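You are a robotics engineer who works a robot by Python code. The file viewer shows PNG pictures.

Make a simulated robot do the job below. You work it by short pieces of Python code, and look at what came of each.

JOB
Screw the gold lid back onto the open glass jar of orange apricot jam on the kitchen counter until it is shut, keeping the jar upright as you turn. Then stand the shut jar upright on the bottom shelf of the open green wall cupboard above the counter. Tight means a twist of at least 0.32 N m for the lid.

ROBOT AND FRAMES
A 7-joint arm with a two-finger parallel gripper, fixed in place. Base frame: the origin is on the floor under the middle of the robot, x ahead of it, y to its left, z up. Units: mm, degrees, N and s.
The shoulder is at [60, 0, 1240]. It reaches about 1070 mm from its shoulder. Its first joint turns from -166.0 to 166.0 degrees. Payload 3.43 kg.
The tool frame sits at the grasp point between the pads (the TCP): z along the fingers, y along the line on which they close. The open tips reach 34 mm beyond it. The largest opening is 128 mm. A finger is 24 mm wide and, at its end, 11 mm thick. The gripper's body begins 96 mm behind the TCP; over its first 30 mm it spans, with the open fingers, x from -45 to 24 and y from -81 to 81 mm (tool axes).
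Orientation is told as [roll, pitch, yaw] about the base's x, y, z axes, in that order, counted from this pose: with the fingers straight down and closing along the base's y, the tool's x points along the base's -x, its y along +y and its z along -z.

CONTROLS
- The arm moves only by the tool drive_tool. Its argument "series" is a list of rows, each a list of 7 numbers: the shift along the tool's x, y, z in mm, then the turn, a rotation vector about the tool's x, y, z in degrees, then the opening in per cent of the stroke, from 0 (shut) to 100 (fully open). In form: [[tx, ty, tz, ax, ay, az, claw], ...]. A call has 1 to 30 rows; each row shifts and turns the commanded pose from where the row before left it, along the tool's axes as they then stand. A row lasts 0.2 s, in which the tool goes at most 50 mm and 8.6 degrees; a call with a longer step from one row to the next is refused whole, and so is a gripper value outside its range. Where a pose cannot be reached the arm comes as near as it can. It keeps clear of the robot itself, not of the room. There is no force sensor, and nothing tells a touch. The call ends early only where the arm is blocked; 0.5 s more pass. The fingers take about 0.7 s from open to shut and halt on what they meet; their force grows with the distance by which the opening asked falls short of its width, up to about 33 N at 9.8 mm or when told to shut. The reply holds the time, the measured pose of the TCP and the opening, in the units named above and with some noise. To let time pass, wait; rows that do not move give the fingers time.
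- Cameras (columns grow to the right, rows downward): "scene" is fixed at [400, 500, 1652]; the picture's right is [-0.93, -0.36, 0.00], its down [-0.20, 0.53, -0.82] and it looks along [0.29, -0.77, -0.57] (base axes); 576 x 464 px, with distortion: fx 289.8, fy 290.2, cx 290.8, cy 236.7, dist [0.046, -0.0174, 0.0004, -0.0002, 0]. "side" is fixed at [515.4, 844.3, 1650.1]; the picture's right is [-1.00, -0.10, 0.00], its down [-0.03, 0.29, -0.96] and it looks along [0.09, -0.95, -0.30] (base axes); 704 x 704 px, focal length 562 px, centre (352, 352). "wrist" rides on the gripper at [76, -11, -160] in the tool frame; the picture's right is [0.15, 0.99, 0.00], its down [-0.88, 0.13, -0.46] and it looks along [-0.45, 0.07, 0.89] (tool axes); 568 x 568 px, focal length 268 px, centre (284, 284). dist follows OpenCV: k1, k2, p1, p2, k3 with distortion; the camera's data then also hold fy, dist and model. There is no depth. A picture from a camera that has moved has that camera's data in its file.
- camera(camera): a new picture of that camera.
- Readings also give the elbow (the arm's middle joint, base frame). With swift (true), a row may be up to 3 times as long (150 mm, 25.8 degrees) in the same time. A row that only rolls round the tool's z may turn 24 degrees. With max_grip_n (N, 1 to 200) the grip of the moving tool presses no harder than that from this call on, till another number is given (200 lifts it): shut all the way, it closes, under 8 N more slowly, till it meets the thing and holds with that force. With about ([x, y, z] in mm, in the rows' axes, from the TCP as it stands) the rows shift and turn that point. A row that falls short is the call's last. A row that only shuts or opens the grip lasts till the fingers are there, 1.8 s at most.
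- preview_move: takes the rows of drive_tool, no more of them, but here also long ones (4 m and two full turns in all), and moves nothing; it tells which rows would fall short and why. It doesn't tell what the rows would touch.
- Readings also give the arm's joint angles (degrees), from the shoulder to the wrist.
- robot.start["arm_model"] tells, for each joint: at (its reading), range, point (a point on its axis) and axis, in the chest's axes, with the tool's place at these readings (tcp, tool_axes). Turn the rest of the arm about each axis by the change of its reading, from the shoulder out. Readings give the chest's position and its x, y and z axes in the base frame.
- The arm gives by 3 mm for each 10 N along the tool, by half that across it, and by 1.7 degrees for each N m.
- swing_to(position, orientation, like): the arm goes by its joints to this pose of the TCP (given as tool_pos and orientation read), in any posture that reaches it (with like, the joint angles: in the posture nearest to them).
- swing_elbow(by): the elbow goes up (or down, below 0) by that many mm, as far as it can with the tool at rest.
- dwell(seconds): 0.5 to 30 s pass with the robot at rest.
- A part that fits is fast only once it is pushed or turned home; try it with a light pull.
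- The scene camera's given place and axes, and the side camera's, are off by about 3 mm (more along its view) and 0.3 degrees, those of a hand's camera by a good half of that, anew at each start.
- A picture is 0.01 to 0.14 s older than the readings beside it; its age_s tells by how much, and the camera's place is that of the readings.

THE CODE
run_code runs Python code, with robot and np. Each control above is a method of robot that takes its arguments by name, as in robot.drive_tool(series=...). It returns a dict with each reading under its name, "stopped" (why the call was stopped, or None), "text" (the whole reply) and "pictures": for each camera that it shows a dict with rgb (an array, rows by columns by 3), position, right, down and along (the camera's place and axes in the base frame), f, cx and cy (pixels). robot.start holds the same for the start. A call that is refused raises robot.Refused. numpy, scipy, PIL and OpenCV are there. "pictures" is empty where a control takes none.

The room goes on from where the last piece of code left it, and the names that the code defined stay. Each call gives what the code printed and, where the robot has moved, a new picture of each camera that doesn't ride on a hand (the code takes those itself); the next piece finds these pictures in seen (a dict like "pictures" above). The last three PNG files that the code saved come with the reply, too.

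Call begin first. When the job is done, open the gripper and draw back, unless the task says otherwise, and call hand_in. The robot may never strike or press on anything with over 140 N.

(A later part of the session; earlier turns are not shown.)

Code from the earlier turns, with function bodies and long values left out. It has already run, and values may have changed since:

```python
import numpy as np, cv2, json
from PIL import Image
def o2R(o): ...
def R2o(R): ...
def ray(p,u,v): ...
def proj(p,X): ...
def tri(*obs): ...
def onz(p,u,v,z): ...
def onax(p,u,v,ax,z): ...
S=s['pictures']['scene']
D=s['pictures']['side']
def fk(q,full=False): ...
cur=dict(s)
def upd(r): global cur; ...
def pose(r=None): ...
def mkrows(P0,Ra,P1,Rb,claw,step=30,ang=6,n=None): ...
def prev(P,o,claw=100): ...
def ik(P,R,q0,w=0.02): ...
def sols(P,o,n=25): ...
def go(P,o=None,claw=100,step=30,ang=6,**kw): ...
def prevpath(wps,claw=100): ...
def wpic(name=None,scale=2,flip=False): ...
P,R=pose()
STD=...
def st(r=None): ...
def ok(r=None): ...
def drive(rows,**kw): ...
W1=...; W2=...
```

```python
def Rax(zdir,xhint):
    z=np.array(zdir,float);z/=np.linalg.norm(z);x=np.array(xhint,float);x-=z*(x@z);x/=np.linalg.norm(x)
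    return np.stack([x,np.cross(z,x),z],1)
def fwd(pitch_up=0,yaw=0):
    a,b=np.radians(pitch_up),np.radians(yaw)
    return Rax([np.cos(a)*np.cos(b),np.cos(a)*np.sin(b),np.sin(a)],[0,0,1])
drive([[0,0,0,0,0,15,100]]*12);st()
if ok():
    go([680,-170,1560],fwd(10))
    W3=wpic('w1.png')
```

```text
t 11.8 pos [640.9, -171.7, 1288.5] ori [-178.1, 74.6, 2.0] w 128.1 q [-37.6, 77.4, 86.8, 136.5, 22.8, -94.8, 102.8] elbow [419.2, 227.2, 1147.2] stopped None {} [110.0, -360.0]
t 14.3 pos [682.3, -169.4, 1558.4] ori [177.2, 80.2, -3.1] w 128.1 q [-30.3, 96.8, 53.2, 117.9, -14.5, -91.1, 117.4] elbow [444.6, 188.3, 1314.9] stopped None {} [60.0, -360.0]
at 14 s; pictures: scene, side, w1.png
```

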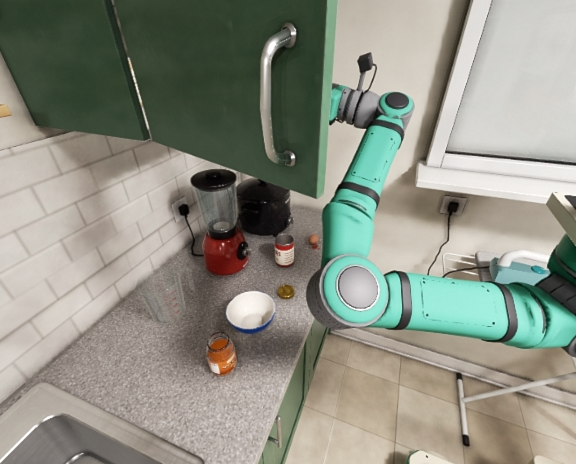

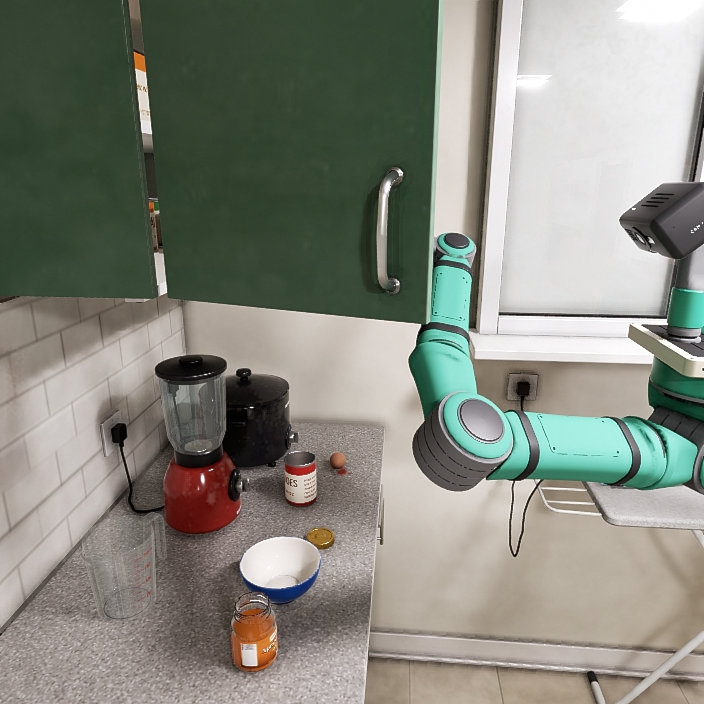

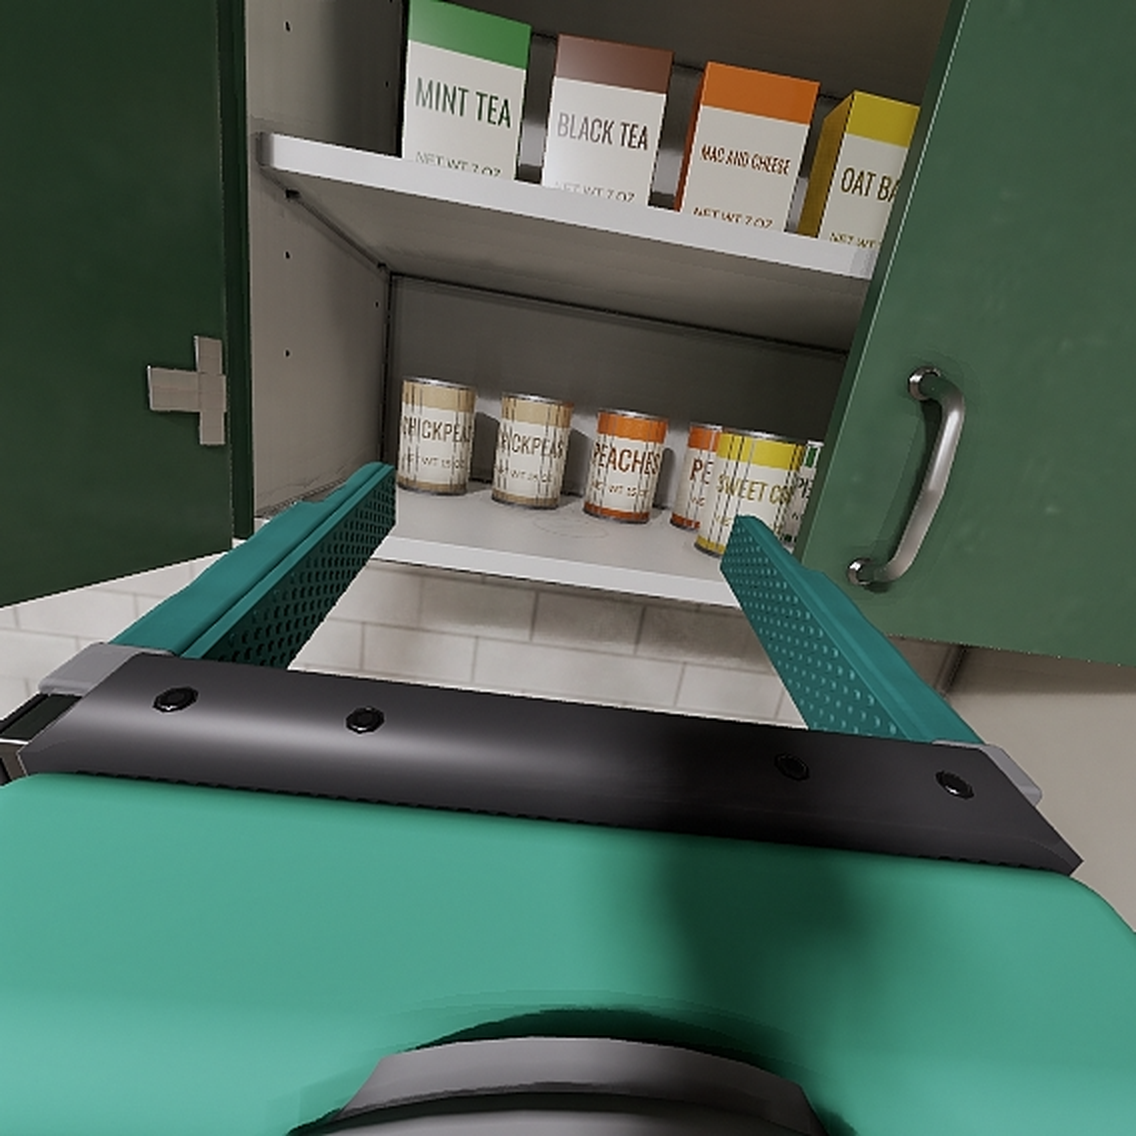

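```python
upd(robot.swing_elbow(by=-200));st()
go([690,-80,1500],fwd(14,-5))
W4=wpic('w2.png')
print({a:b for a,b in W4.items() if a!='rgb'})
```

```text
t 16.4 pos [682.7, -169.5, 1557.9] ori [177.3, 80.3, -2.9] w 128.1 q [8.5, 70.5, 12.5, 117.9, 14.1, -91.1, 169.1] elbow [477.6, -73.3, 1130.2] stopped None {} None
t 17.9 pos [688.5, -79.0, 1501.4] ori [179.8, 75.8, -5.1] w 128.1 q [-19.4, 63.7, 26.4, 126.4, -5.0, -80.2, 154.2] elbow [450.2, 117.6, 1077.9] stopped None {} [90.0, -340.0]
{'position': array([ 518. ,  -53.2, 1537. ]), 'right': array([-0.1, -1. ,  0.1]), 'down': array([-0.2, -0.1, -1. ]), 'along': array([ 1. , -0.2, -0.2]), 'f': 268.0, 'cx': 284.0, 'cy': 284.0, 'age_s': 0.025}
at 18 s; pictures: scene, side, w2.png
```

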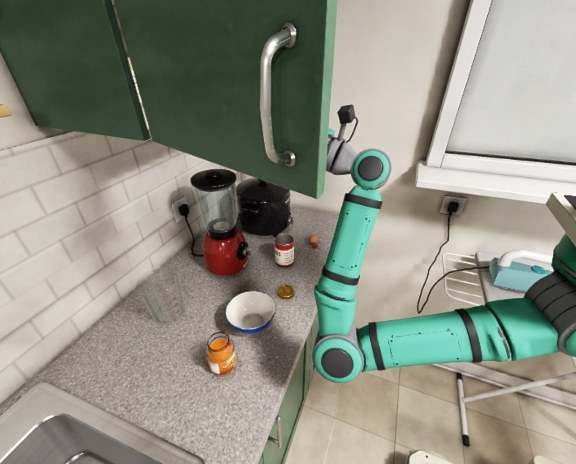

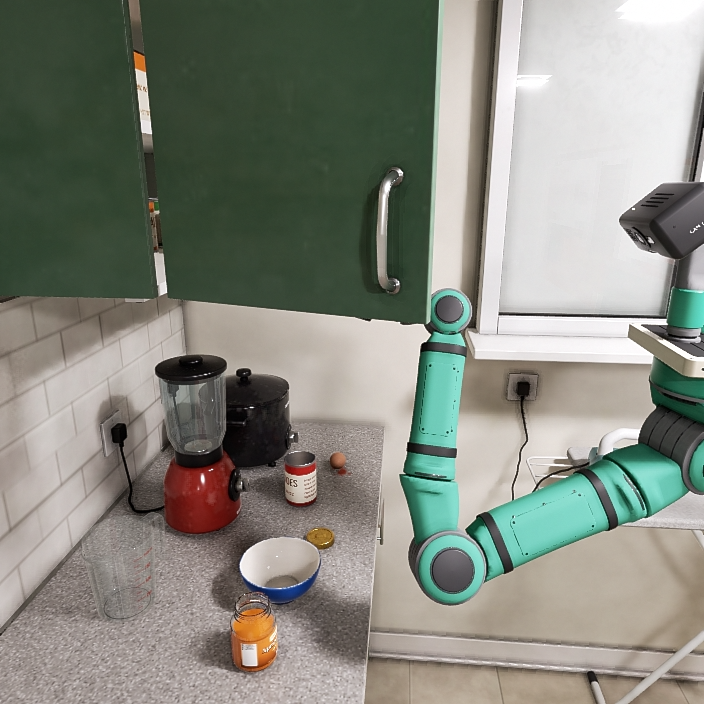

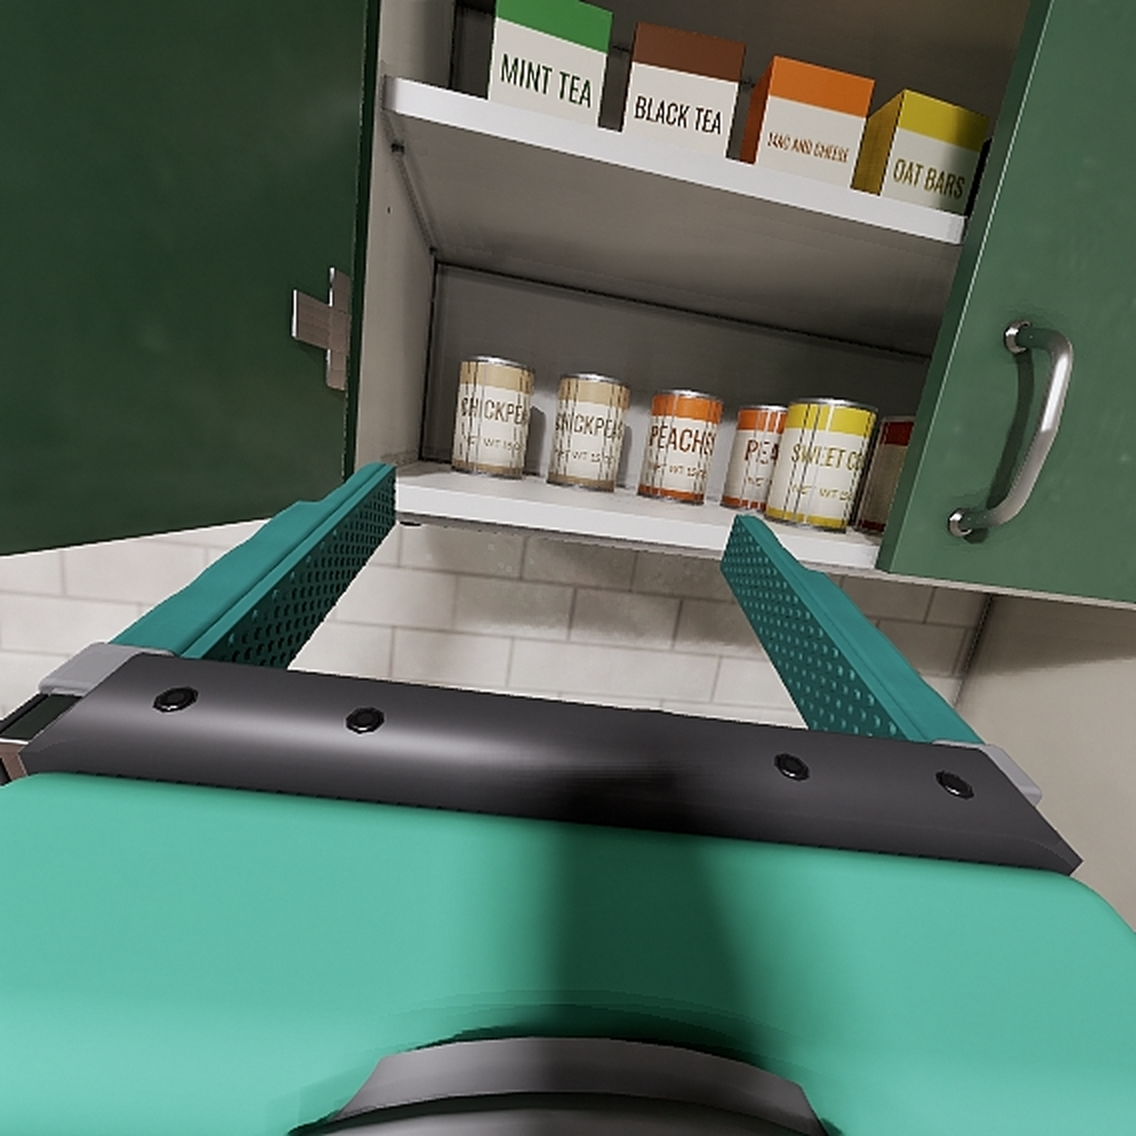

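```python
def h(p,u,v,sc=2): return (p,(u+.5)/sc-.5,(v+.5)/sc-.5)
print('upper shelf L top',tri(h(W3,273,133),h(W4,397,76)))
print('upper shelf L bot',tri(h(W3,273,167),h(W4,396,111)))
print('handle lo',tri(h(W3,861,573),h(W4,961,521)))
print('handle hi',tri(h(W3,925,384),h(W4,1018,337)))
print('chick1 top',tri(h(W3,438,383),h(W4,498,363)))
print('chick2 top',tri(h(W3,538,397),h(W4,596,378)))
print('peach top',tri(h(W3,633,414),h(W4,688,394)))
print('corn top',tri(h(W3,761,434),h(W4,833,404)))
print('chick1 bot front',tri(h(W3,433,494),h(W4,486,476)))
print('peach bot front',tri(h(W3,615,522),h(W4,670,504)))
print('hinge',tri(h(W3,148,366),h(W4,293,290)))
def line_from(obs):
    # each obs: (p,(u1,v1),(u2,v2)) in 2x px -> plane; line = intersection
    N=[];d=[]
    for p,a,b in obs:
        o,d1=ray(*h(p,*a));_,d2=ray(*h(p,*b));n=np.cross(d1,d2);n/=np.linalg.norm(n);N.append(n);d.append(n@o)
    N=np.array(N);d=np.array(d)
    out=[]
    for y in (0,-300):
        xz=np.linalg.lstsq(N[:,[0,2]],d-N[:,1]*y,rcond=None)[0];out.append((xz[0].round(1),y,xz[1].round(1)))
    return out
print('shelf top front edge',line_from([(W3,(390,537),(720,582)),(W4,(397,488),(722,525)),(W2,(430,542),(720,577))]))
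print('shelf bottom front edge',line_from([(W3,(380,558),(735,607)),(W4,(397,510),(722,549)),(W2,(400,520),(720,561))]))
print('right door edge',onax(*h(W4,876,568),0,870),onax(*h(W3,803,565),0,870))
print('jar',tri((S,120+394/4,160+726/4),(D,60+579/3,330+820/3),h(W1,1020,452)))
print('lid top',tri((S,120+664/4,160+521/4),(D,60+781/3,330+617/3),h(W1,497,133)))
```

```text
upper shelf L top (array([ 899. ,   29.5, 1731.6]), [0.7, 0.7])
upper shelf L bot (array([ 897.2,   28.6, 1713.5]), [1.0, 1.0])
handle lo (array([ 864.3, -386.6, 1525.5]), [0.0, 0.0])
handle hi (array([ 869.6, -391.5, 1652.9]), [0.5, 0.5])
chick1 top (array([1072.7,  -42.8, 1605.6]), [0.6, 0.6])
chick2 top (array([1080.8, -141.2, 1607.8]), [0.3, 0.3])
peach top (array([1078.9, -238.8, 1606.6]), [0.3, 0.3])
corn top (array([ 975.1, -335. , 1606.3]), [0.7, 0.7])
chick1 bot front (array([1081.8,  -43.7, 1494.8]), [1.0, 1.0])
peach bot front (array([1077.9, -240.7, 1493. ]), [0.2, 0.2])
hinge (array([ 815.2,   53.3, 1591.6]), [0.8, 0.8])
shelf top front edge [(np.float64(883.0), 0, np.float64(1496.8)), (np.float64(881.8), -300, np.float64(1499.7))]
shelf bottom front edge [(np.float64(886.1), 0, np.float64(1480.5)), (np.float64(884.9), -300, np.float64(1481.0))]
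right door edge [ 870.  -335.1 1483. ] [ 870.  -347.1 1523.9]
jar (array([ 738.9,  135.4, 1010.8]), [2.6, 2.3, 0.6])
lid top (array([ 680.4, -177.7,  920.1]), [3.8, 3.1, 3.0])
at 18 s; pictures: none, as the robot has not moved
```

```python
go([640,-200,1300],fwd(0,-10))
qn=np.array(cur['joint angles'])
qt,e=ik(np.array([670,-186,1120.]),o2R([0,0,0]),[56,94,-102,86,95,-78,29]);print(qt,e)
def showpath(qa,qb,n=10):
    for a in np.linspace(0,1,n+1):
        P,R,pts=fk(qa+(qb-qa)*a,True)
        print(round(a,2),'tcp',P,'z',R[:,2].round(2),'cam',P+R@np.array([76,-11,-160]),'wrist',pts[5],'elbow',pts[3])
showpath(qn,qt)
```

```text
t 20.0 pos [641.4, -193.6, 1299.6] ori [-146.9, 89.9, 23.1] w 128.1 q [-14.8, 45.9, 41.0, 137.9, 5.6, -89.1, 150.8] elbow [387.4, 60.6, 958.3] stopped None {} [100.0, -360.0]
[ 58.5 106.5 -91.4  86.5 106.5 -89.6  28. ] 0.0015764110304040616
0.0 tcp [ 649.8 -171.9 1294.6] z [ 1.  -0.2 -0. ] cam [ 494.4 -133.5 1371.1] wrist [ 402.3 -130.2 1295.6] elbow [386.   61.5 959.2]
0.1 tcp [ 675.5  -98.1 1392.7] z [1.  0.1 0.1] cam [ 505.9  -71.7 1438. ] wrist [ 427.3 -114.3 1359.4] elbow [ 420.8   30.9 1000.1]
0.2 tcp [ 680.4  -17.4 1466.4] z [0.9 0.3 0.2] cam [ 504.    -7.4 1483.3] wrist [ 444.3  -89.7 1421.3] elbow [ 446.7   -6.9 1042.7]
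0.3 tcp [ 677.1   62.3 1502.9] z [0.9 0.5 0.1] cam [ 500.    51.1 1501.1] wrist [ 458.1  -56.9 1473.5] elbow [ 462.8  -49.6 1086. ]
0.4 tcp [ 676.7  128.9 1498. ] z [ 0.8  0.6 -0. ] cam [ 502.6   94.8 1492.7] wrist [ 474.8  -19.7 1509.2] elbow [ 468.6  -95.3 1129.2]
0.5 tcp [ 685.2  169.1 1456.2] z [ 0.7  0.6 -0.3] cam [ 516.   116.1 1464.5] wrist [ 499.6   14.5 1524.3] elbow [ 464.3 -141.9 1171.4]
0.6 tcp [ 701.3  172.  1388.2] z [ 0.7  0.5 -0.5] cam [ 539.2  109.7 1424.7] wrist [ 535.2   35.4 1517.6] elbow [ 450.3 -187.8 1212.3]
0.7 tcp [ 717.7  132.4 1308.1] z [ 0.6  0.4 -0.7] cam [ 567.    73.6 1381. ] wrist [ 579.3   32.2 1491.9] elbow [ 427.2 -231.2 1251.8]
0.8 tcp [ 724.    52.8 1229.8] z [ 0.4  0.2 -0.9] cam [ 591.7    8.2 1339.4] wrist [ 624.6   -4.2 1453.1] elbow [ 395.8 -270.9 1289.7]
0.9 tcp [ 710.3  -57.7 1164.6] z [ 0.2  0.1 -1. ] cam [ 604.1  -83.8 1304.4] wrist [ 659.5  -77.9 1409.6] elbow [ 356.9 -305.3 1326.2]
1.0 tcp [ 670. -186. 1120.] z [-0. -0. -1.] cam [ 594. -197. 1280.] wrist [ 670. -186. 1371.] elbow [ 311.5 -333.  1361.8]
at 20 s; pictures: scene, side
```

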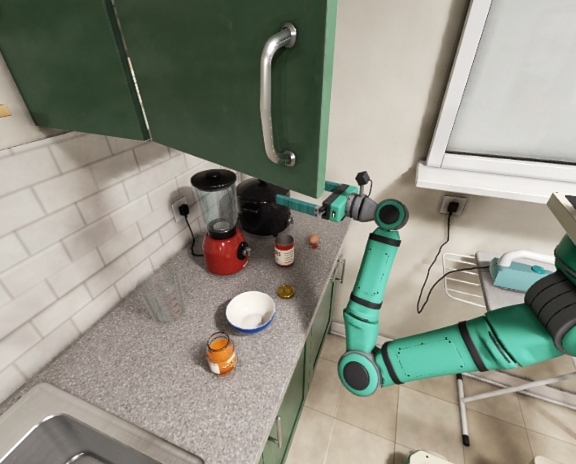

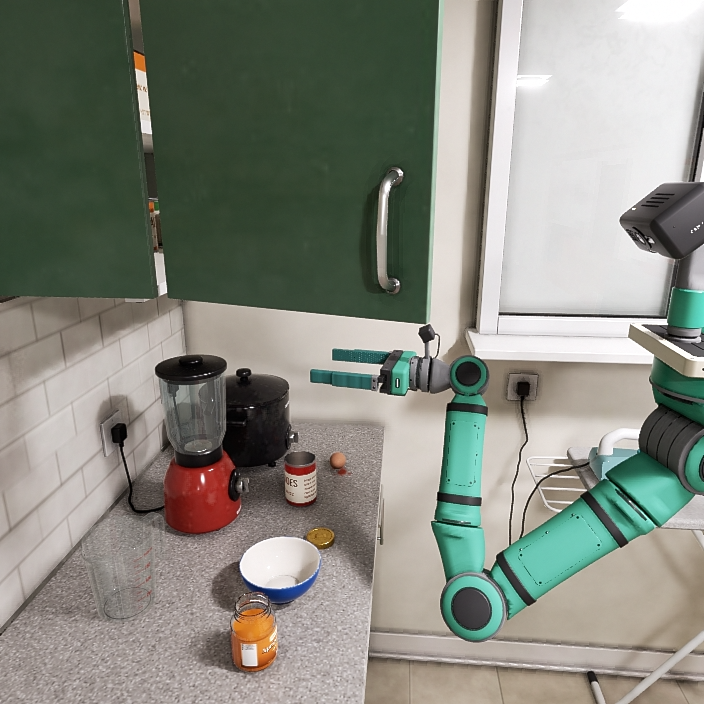

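```python
drive([[0,0,0,0,0,-15,100]]*6);st()
drive([[0,0,0,0,0,-15,100]]*6);st()
```

```text
t 21.9 pos [640.2, -197.3, 1300.7] ori [89.8, 0.1, -100.0] w 128.1 q [9.0, 37.9, 14.2, 137.9, 10.1, -87.0, 79.8] elbow [351.9, -57.9, 919.5] stopped None {} [190.0, -360.0]
t 23.6 pos [641.3, -197.2, 1302.1] ori [-23.0, -89.7, 12.6] w 128.1 q [30.6, 37.5, -10.3, 138.2, 12.3, -84.5, 4.2] elbow [319.9, -145.6, 920.6] stopped None {} [280.0, -280.0]
at 24 s; pictures: scene, side
```

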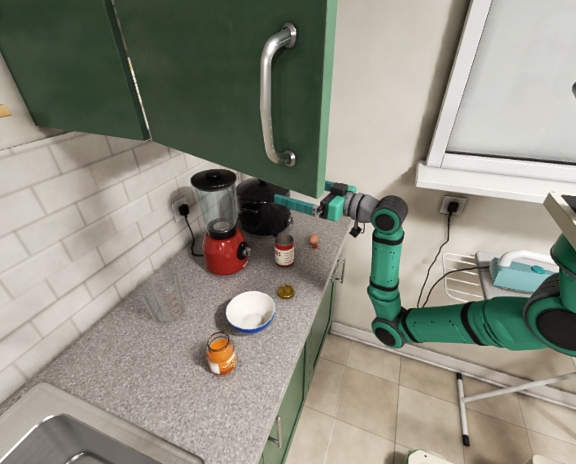

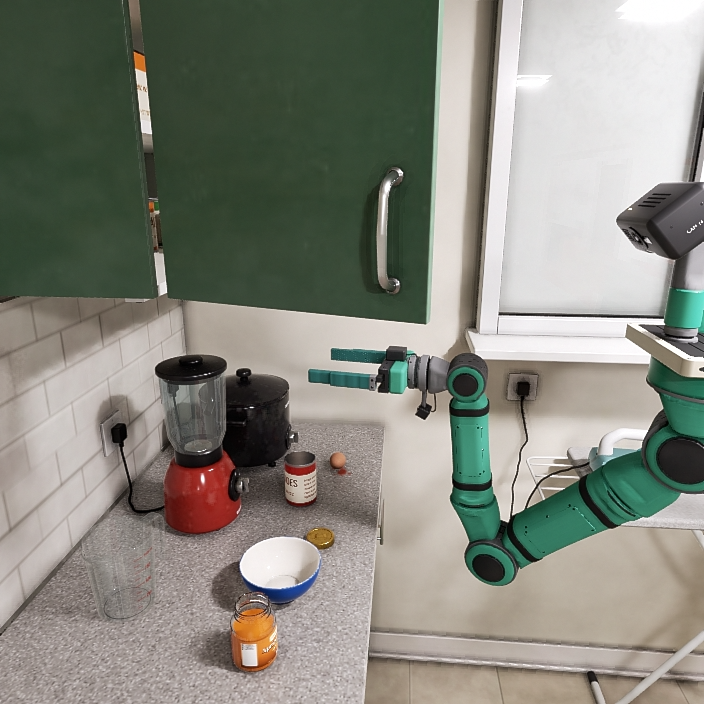

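```python
upd(robot.swing_elbow(by=280));st()
print(cur['chest position'],cur['chest axes'])
if cur['elbow'][1]<-200:
    go([680,-190,1180],[0,-45,0])
    if ok(): go([680,-186,1060],[0,0,0])
    print(cur['chest position'],cur['chest axes'])
    W5=wpic('w1.png')
```

```text
t 26.5 pos [640.0, -198.0, 1301.9] ori [86.9, -89.8, -97.2] w 128.1 q [81.4, 82.7, -75.8, 138.1, 12.3, -67.7, 73.1] elbow [161.9, -423.1, 1194.1] stopped None {} None
[49.9, -17.8, 1242.3] [[1.0, -0.0002, 0.0076], [0.0001, 0.9999, 0.0144], [-0.0076, -0.0144, 0.9999]]
t 29.0 pos [680.0, -186.8, 1178.7] ori [0.0, -45.0, -0.1] w 128.1 q [75.6, 101.3, -82.0, 117.6, 69.8, -61.2, 51.4] elbow [207.5, -402.0, 1333.0] stopped None {} [160.0, -120.0]
t 31.2 pos [679.9, -184.1, 1059.1] ori [0.1, 0.2, 0.3] w 128.1 q [55.1, 101.5, -94.9, 86.0, 101.6, -86.9, 29.9] elbow [336.7, -326.7, 1325.4] stopped None {} [150.0, -200.0]
[49.8, -18.3, 1242.8] [[1.0, 0.0035, 0.0074], [-0.0036, 0.9999, 0.0144], [-0.0074, -0.0144, 0.9999]]
at 31 s; pictures: scene, side, w1.png
```

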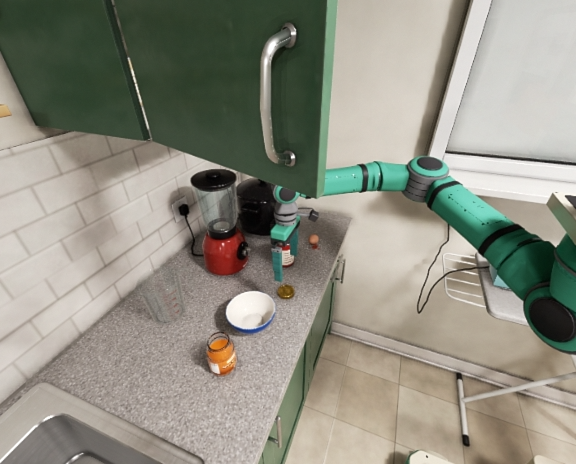

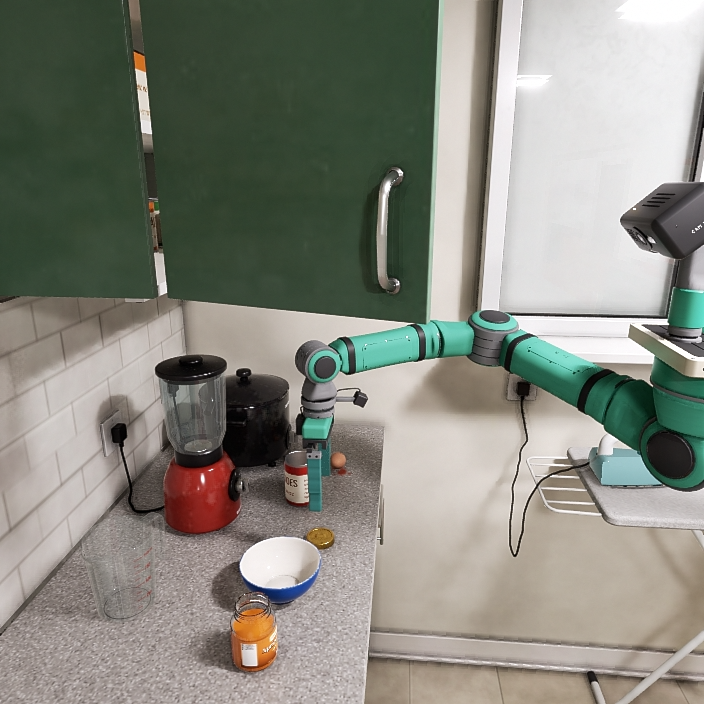

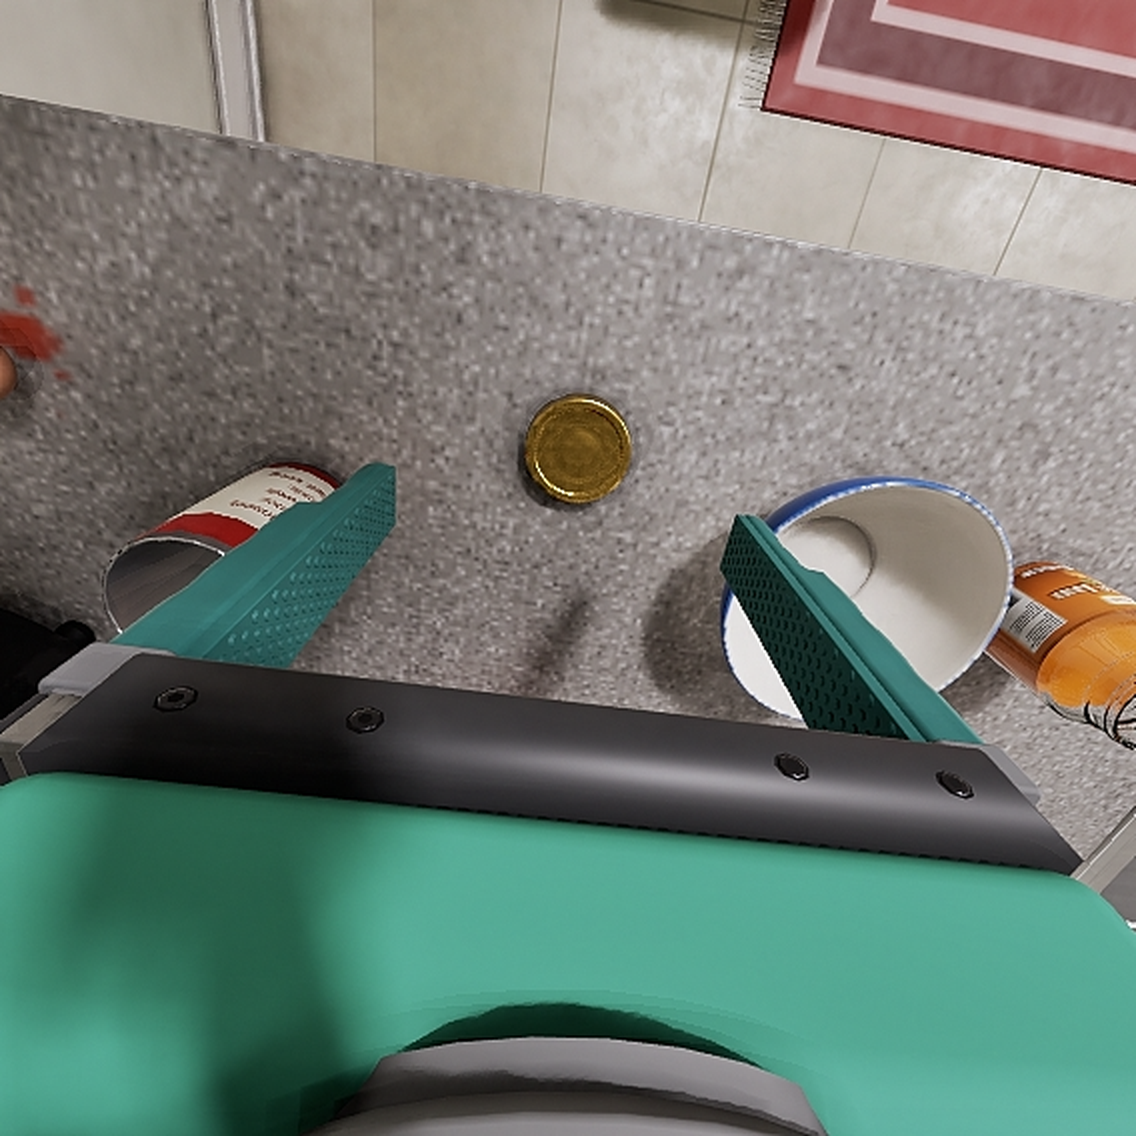

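```python
views={}
def snap(name,save=None):
    r=robot.camera(camera='wrist');p=dict(r['pictures']['wrist'])
    r2=upd(robot.dwell(seconds=0.5))
    p['P'],p['R']=pose(r2);views[name]=p
    if save: Image.fromarray(p['rgb']).resize((1136,1136),Image.LANCZOS).save(save)
    return p
def crop(p,X,half=60,sc=5):
    u,v=proj(p,X)[0];u0,v0=int(round(u))-half,int(round(v))-half
    im=Image.fromarray(p['rgb']).crop((u0,v0,u0+2*half,v0+2*half)).resize((2*half*sc,2*half*sc),Image.BICUBIC)
    return im,(u0,v0)
def tile(ims,name,cols=None):
    cols=cols or len(ims);w,hh=ims[0].size;rows=-(-len(ims)//cols)
    T=Image.new('RGB',(w*cols,hh*rows))
    for i,im in enumerate(ims):T.paste(im,(w*(i%cols),hh*(i//cols)))
    T.save(name)
snap('L0')
go([680,-182,1045],[0,0,80],ang=8);snap('L1')
go([680,-182,1045],[0,0,0],ang=8)
go([680,-182,1045],[0,0,-90],ang=8);snap('L2')
tile([crop(views[k],[681,-182,915],45,6)[0] for k in('L0','L1','L2')],'c.png')
for k in views:
    p=views[k];print(k,p['R'].T@(p['position']-p['P']),(p['R'].T@p['along']).round(4)*1000,(p['R'].T@p['right']).round(4)*1000)
```

```text
t 34.5 pos [679.8, -180.0, 1043.9] ori [0.1, 0.0, 80.5] w 128.1 q [54.9, 97.2, -91.8, 86.6, 96.8, -89.5, -48.8] elbow [344.0, -328.6, 1294.2] stopped None {} [220.0, -120.0]
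t 38.2 pos [675.6, -180.2, 1045.9] ori [-0.1, -0.1, 0.1] w 128.1 q [55.4, 100.5, -95.2, 88.0, 100.1, -86.0, 31.6] elbow [336.8, -331.8, 1315.3] stopped None {} [140.0, -200.0]
t 41.0 pos [681.2, -181.0, 1044.6] ori [0.2, 0.0, -90.2] w 128.1 q [54.4, 104.8, -100.7, 87.1, 104.9, -81.0, 120.3] elbow [336.8, -322.6, 1342.4] stopped None {} [50.0, -290.0]
L0 [  75.2   -6.3 -158. ] [-447.6   70.1  891.4] [154.2 988.   -0.3]
L1 [  74.    -7.8 -159.5] [-452.7   67.2  889.1] [150.6 988.6   2. ]
L2 [  75.   -12.3 -159.1] [-450.6   65.6  890.3] [144.4 989.5   0.2]
at 42 s; pictures: scene, side, c.png
```

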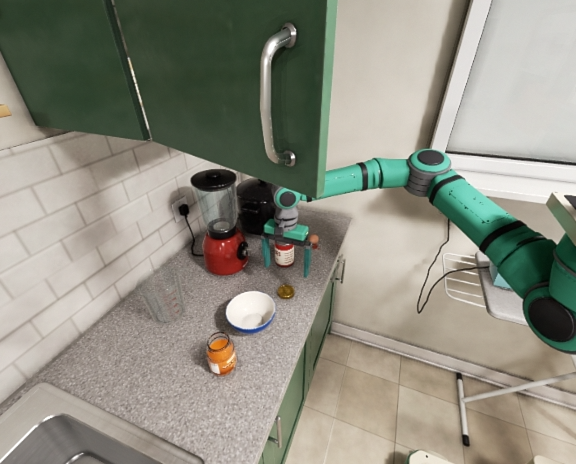

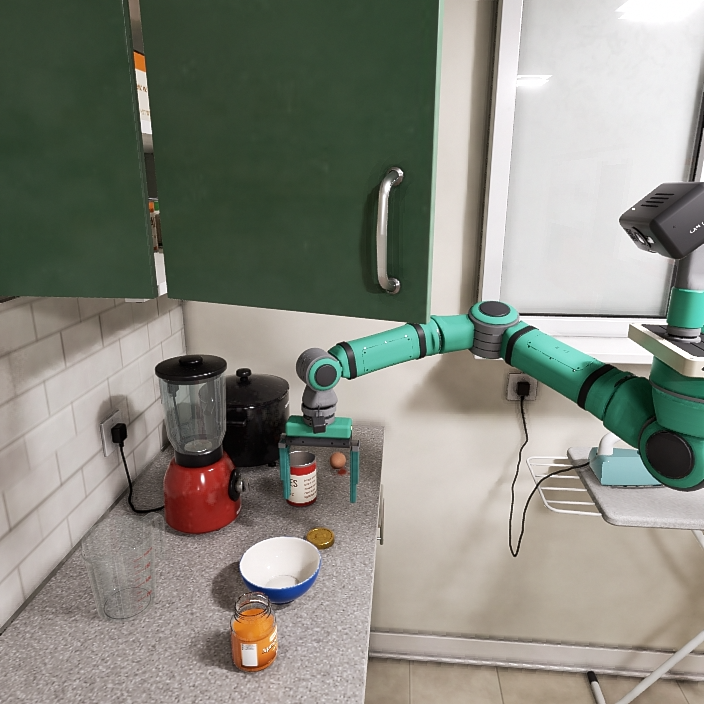

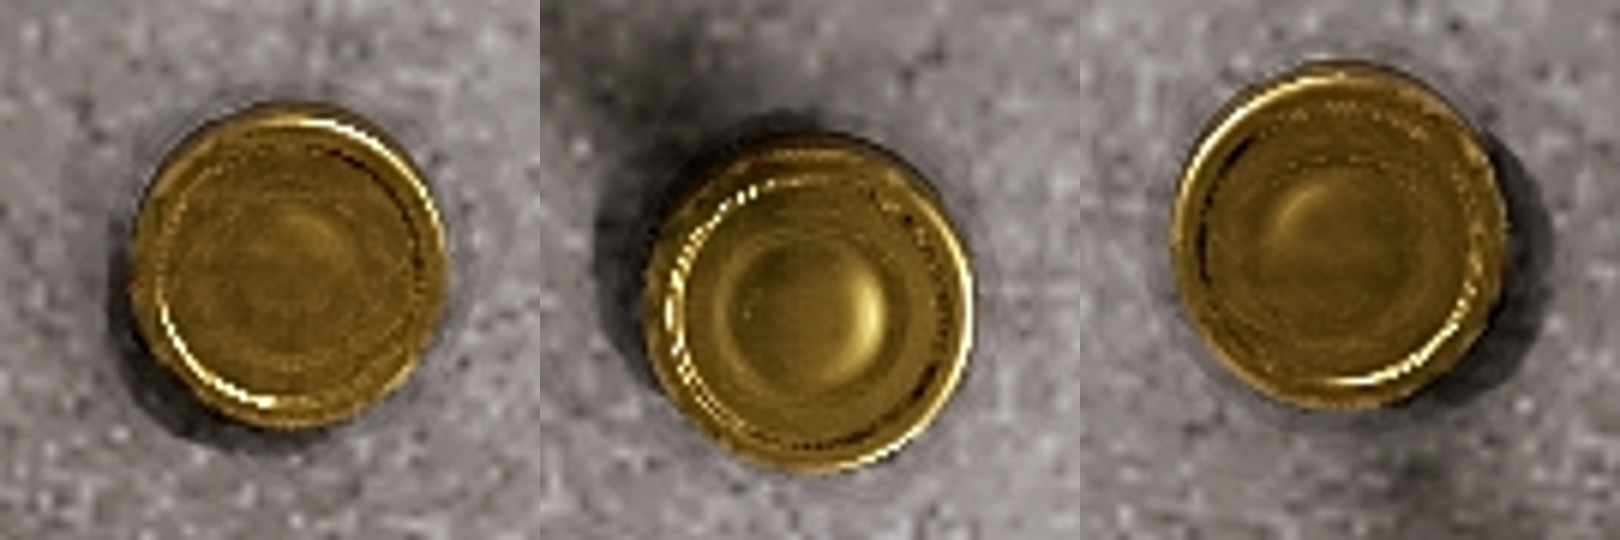

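```python
st()
for i in range(8):
    r=upd(robot.dwell(seconds=0.5));c=robot.camera(camera='wrist');p=c['pictures']['wrist']
    P,R=pose(r)
    print(r['t'],r['tool_pos'],r['orientation'],r['joint angles'],r['chest position'],p['position'],R.T@(p['position']-P))
print(c.keys())
```

```text
t 41.5 pos [681.2, -181.1, 1044.6] ori [0.2, 0.0, -90.1] w 128.1 q [54.4, 104.8, -100.7, 87.1, 104.9, -81.0, 120.1] elbow [340.7, -322.1, 1343.5] stopped None {} None
42.0 [681.2, -181.2, 1044.6] [0.2, 0.0, -90.0] [54.4, 104.8, -100.7, 87.1, 104.9, -81.0, 120.1] [49.2, -18.6, 1243.0] [ 669.1 -106.8 1203.3] [  74.4  -11.5 -158.7]
42.5 [681.2, -181.2, 1044.6] [0.2, 0.0, -90.0] [54.4, 104.8, -100.7, 87.1, 104.9, -81.0, 120.1] [49.2, -18.6, 1243.0] [ 669.1 -106.7 1203.3] [  74.5  -11.5 -158.7]
43.0 [681.3, -181.1, 1044.6] [0.2, 0.0, -90.0] [54.4, 104.8, -100.7, 87.1, 104.9, -81.0, 120.1] [49.2, -18.6, 1243.0] [ 669.1 -106.7 1203.3] [  74.4  -11.6 -158.7]
43.6 [681.3, -181.1, 1044.6] [0.2, 0.0, -90.0] [54.4, 104.8, -100.7, 87.1, 104.9, -81.0, 120.1] [49.2, -18.6, 1243.0] [ 669.1 -106.7 1203.3] [  74.4  -11.6 -158.7]
44.1 [681.3, -181.1, 1044.6] [0.2, 0.0, -90.0] [54.4, 104.8, -100.7, 87.1, 104.9, -81.0, 120.1] [49.2, -18.6, 1243.0] [ 669.1 -106.7 1203.3] [  74.4  -11.6 -158.7]
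44.6 [681.3, -181.1, 1044.6] [0.2, 0.0, -90.0] [54.4, 104.8, -100.7, 87.1, 104.9, -81.0, 120.1] [49.2, -18.6, 1243.0] [ 669.1 -106.7 1203.3] [  74.4  -11.6 -158.7]
45.1 [681.2, -181.2, 1044.6] [0.2, 0.0, -90.0] [54.4, 104.8, -100.7, 87.1, 104.9, -81.0, 120.1] [49.2, -18.6, 1243.0] [ 669.1 -106.8 1203.3] [  74.4  -11.5 -158.7]
45.6 [681.3, -181.1, 1044.6] [0.2, 0.0, -90.0] [54.4, 104.8, -100.7, 87.1, 104.9, -81.0, 120.1] [49.2, -18.6, 1243.0] [ 669.1 -106.7 1203.3] [  74.4  -11.6 -158.7]
dict_keys(['stopped', 'text', 'taken', 'pictures'])
at 46 s; pictures: scene, side
```

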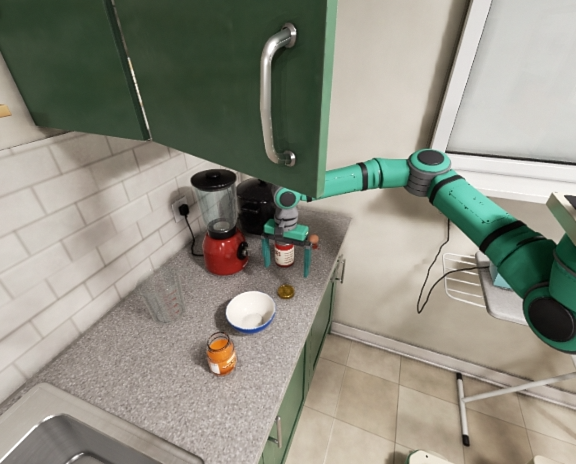

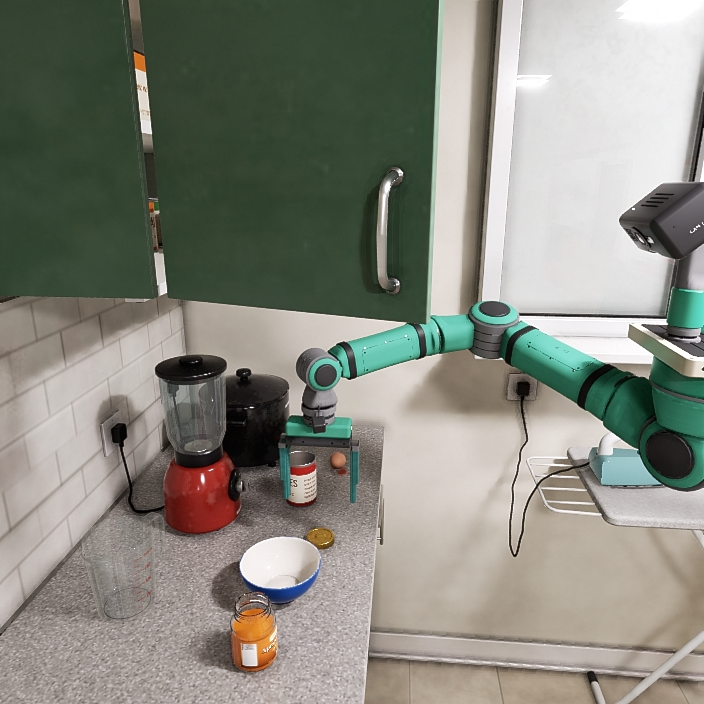

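```python
def snap(name,save=None,wait=1.0):
    r2=upd(robot.dwell(seconds=wait))
    r=robot.camera(camera='wrist');p=dict(r['pictures']['wrist'])
    p['P'],p['R']=pose(r2);p['q']=r2['joint angles'];views[name]=p
    print(name,r2['tool_pos'],r2['orientation'],'cam in tool',p['R'].T@(p['position']-p['P']),(p['R'].T@p['along'])*1000,(p['R'].T@p['right'])*1000)
    if save: Image.fromarray(p['rgb']).resize((1136,1136),Image.LANCZOS).save(save)
    return p
snap('L2',wait=0.5)
go([680,-182,1045],[0,0,0],ang=8);snap('L0')
go([680,-182,1045],[0,0,90],ang=8);snap('L1')
go([700,-20,1090],[0,0,90]);snap('M1')
go([738,135,1080],[0,0,90]);snap('J1','w1.png')
```

```text
L2 [681.3, -181.1, 1044.6] [0.2, 0.0, -90.0] cam in tool [  74.4  -11.6 -158.7] [-450.3   68.   890.2] [145.1 989.4  -2.2]
t 49.0 pos [677.5, -183.5, 1045.5] ori [0.2, 0.4, -0.3] w 128.1 q [55.1, 100.1, -95.1, 86.8, 100.2, -86.6, 31.2] elbow [336.7, -328.5, 1313.7] stopped None {} [140.0, -200.0]
L0 [677.5, -183.0, 1045.2] [0.2, 0.3, -0.3] cam in tool [  77.4  -11.5 -158.1] [-454.    68.6  888.4] [145.1 989.5  -2.1]
t 52.8 pos [681.2, -182.4, 1044.6] ori [-0.3, -0.2, 90.4] w 128.1 q [55.2, 96.5, -90.9, 86.9, 96.0, -90.0, -58.8] elbow [338.3, -330.0, 1287.2] stopped None {} [240.0, -110.0]
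L1 [681.2, -182.5, 1044.7] [-0.3, -0.1, 90.2] cam in tool [  76.1  -10.9 -159.6] [-451.5   67.7  889.7] [148.9 988.9   0.4]
t 55.4 pos [701.2, -20.4, 1090.1] ori [0.0, 0.1, 90.1] w 128.1 q [40.3, 100.6, -89.9, 85.5, 100.2, -92.0, -44.9] elbow [413.7, -246.2, 1320.4] stopped None {} [220.0, -120.0]
M1 [701.1, -20.2, 1089.8] [0.0, 0.0, 90.2] cam in tool [  76.   -11.3 -160.5] [-451.2   68.1  889.8] [144.7 989.4  -2.4]
t 58.0 pos [737.3, 136.0, 1078.8] ori [0.1, 0.1, 89.7] w 128.1 q [21.3, 99.3, -92.4, 72.4, 99.5, -91.7, -38.7] elbow [474.3, -119.9, 1309.6] stopped None {} [210.0, -130.0]
J1 [737.0, 135.8, 1078.9] [0.0, 0.1, 89.7] cam in tool [  77.3  -12.3 -159.5] [-450.5   69.8  890. ] [146.5 989.1  -3.4]
at 59 s; pictures: scene, side, w1.png
```

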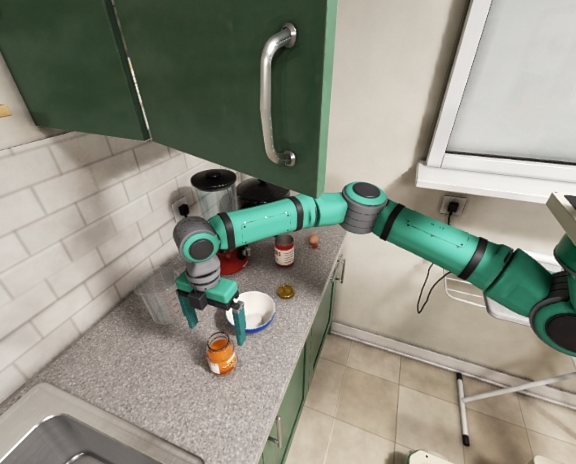

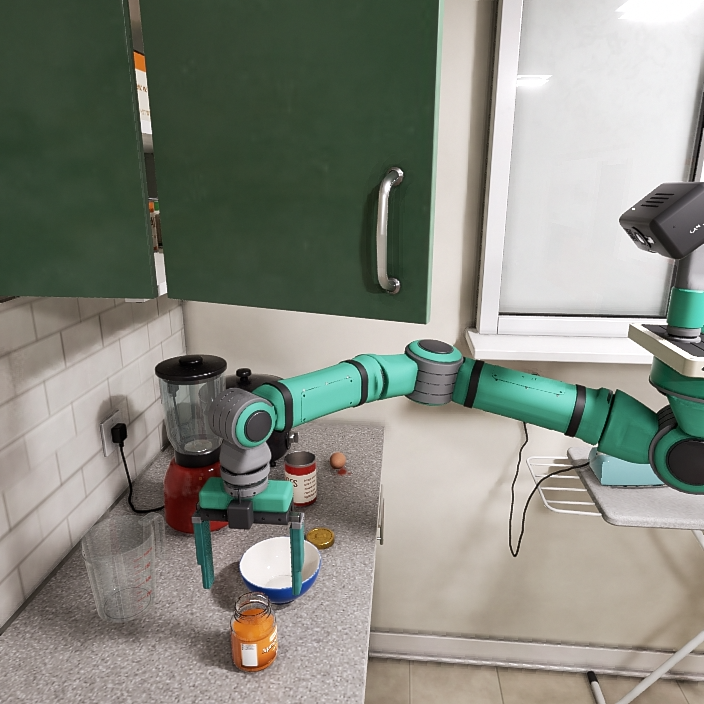

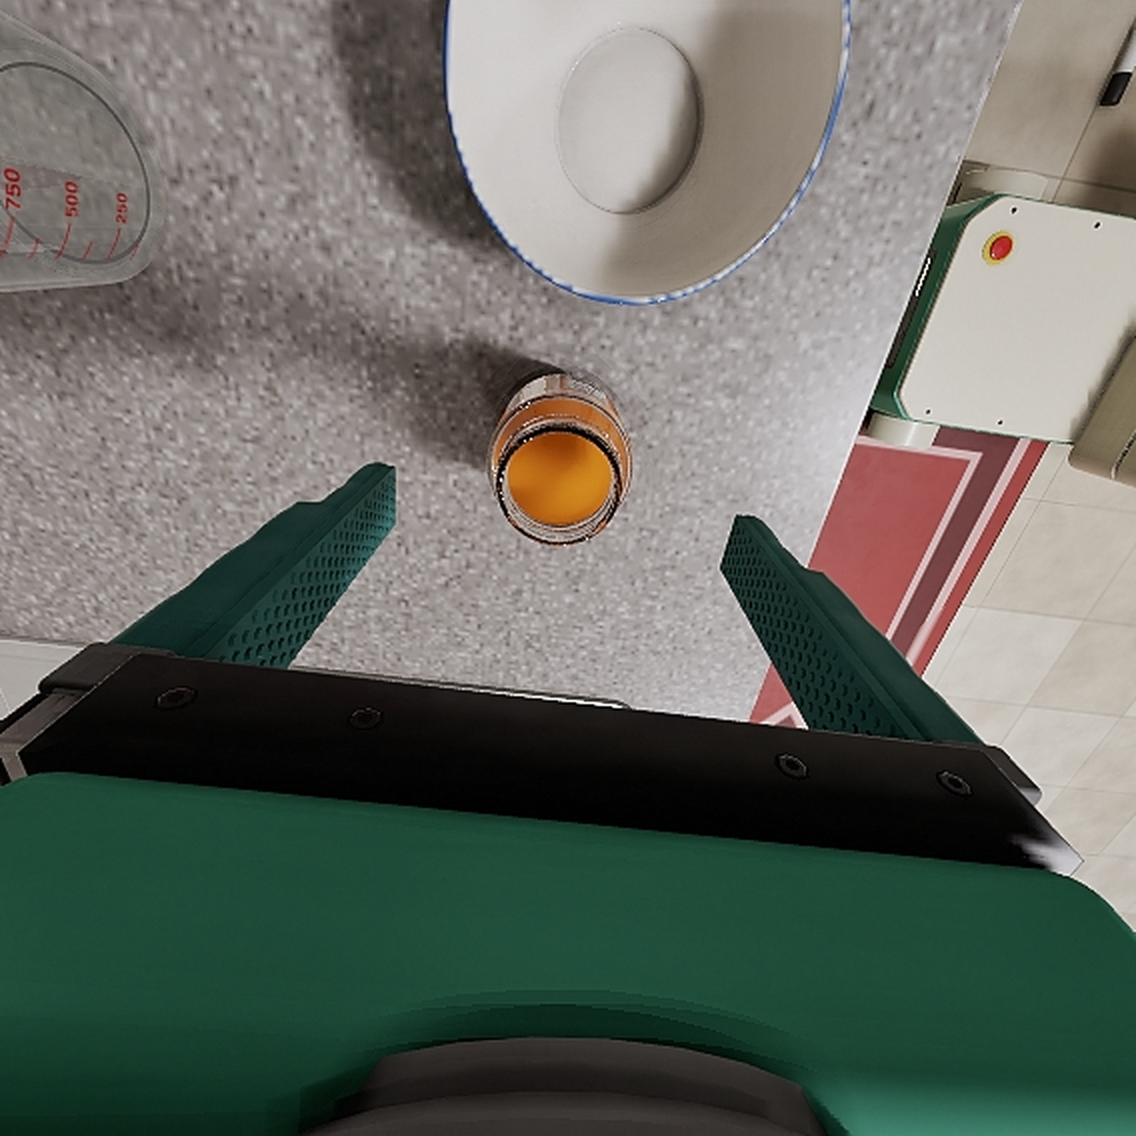

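```python
go([738,135,1080],[0,0,0],ang=8);snap('J0')
go([738,135,1080],[0,0,-90],ang=8);snap('J2')
ims=[crop(views[k],[738,135,990],55,7) for k in('J0','J1','J2')]
tile([i[0] for i in ims],'c.png',2);print([i[1] for i in ims])
```

```text
t 61.8 pos [736.8, 135.3, 1081.0] ori [-0.1, 0.0, -0.1] w 128.1 q [21.4, 102.3, -96.5, 72.9, 103.4, -88.4, 50.6] elbow [471.8, -116.4, 1328.3] stopped None {} [130.0, -220.0]
J0 [738.3, 134.7, 1080.2] [0.0, -0.1, 0.1] cam in tool [  74.4  -11.9 -160. ] [-451.6   66.4  889.7] [146.2 989.3   0.3]
t 66.2 pos [737.9, 133.9, 1079.3] ori [-0.3, -0.1, -89.9] w 128.1 q [20.2, 106.9, -104.0, 72.1, 110.5, -83.7, 138.3] elbow [466.6, -110.4, 1358.1] stopped None {} [40.0, -310.0]
J2 [737.9, 134.0, 1079.3] [-0.3, -0.1, -89.9] cam in tool [  75.6  -10.8 -160.7] [-451.9   68.8  889.4] [147.8 989.1  -1.5]
[(230, 179), (228, 183), (229, 180)]
at 67 s; pictures: scene, side, c.png
```

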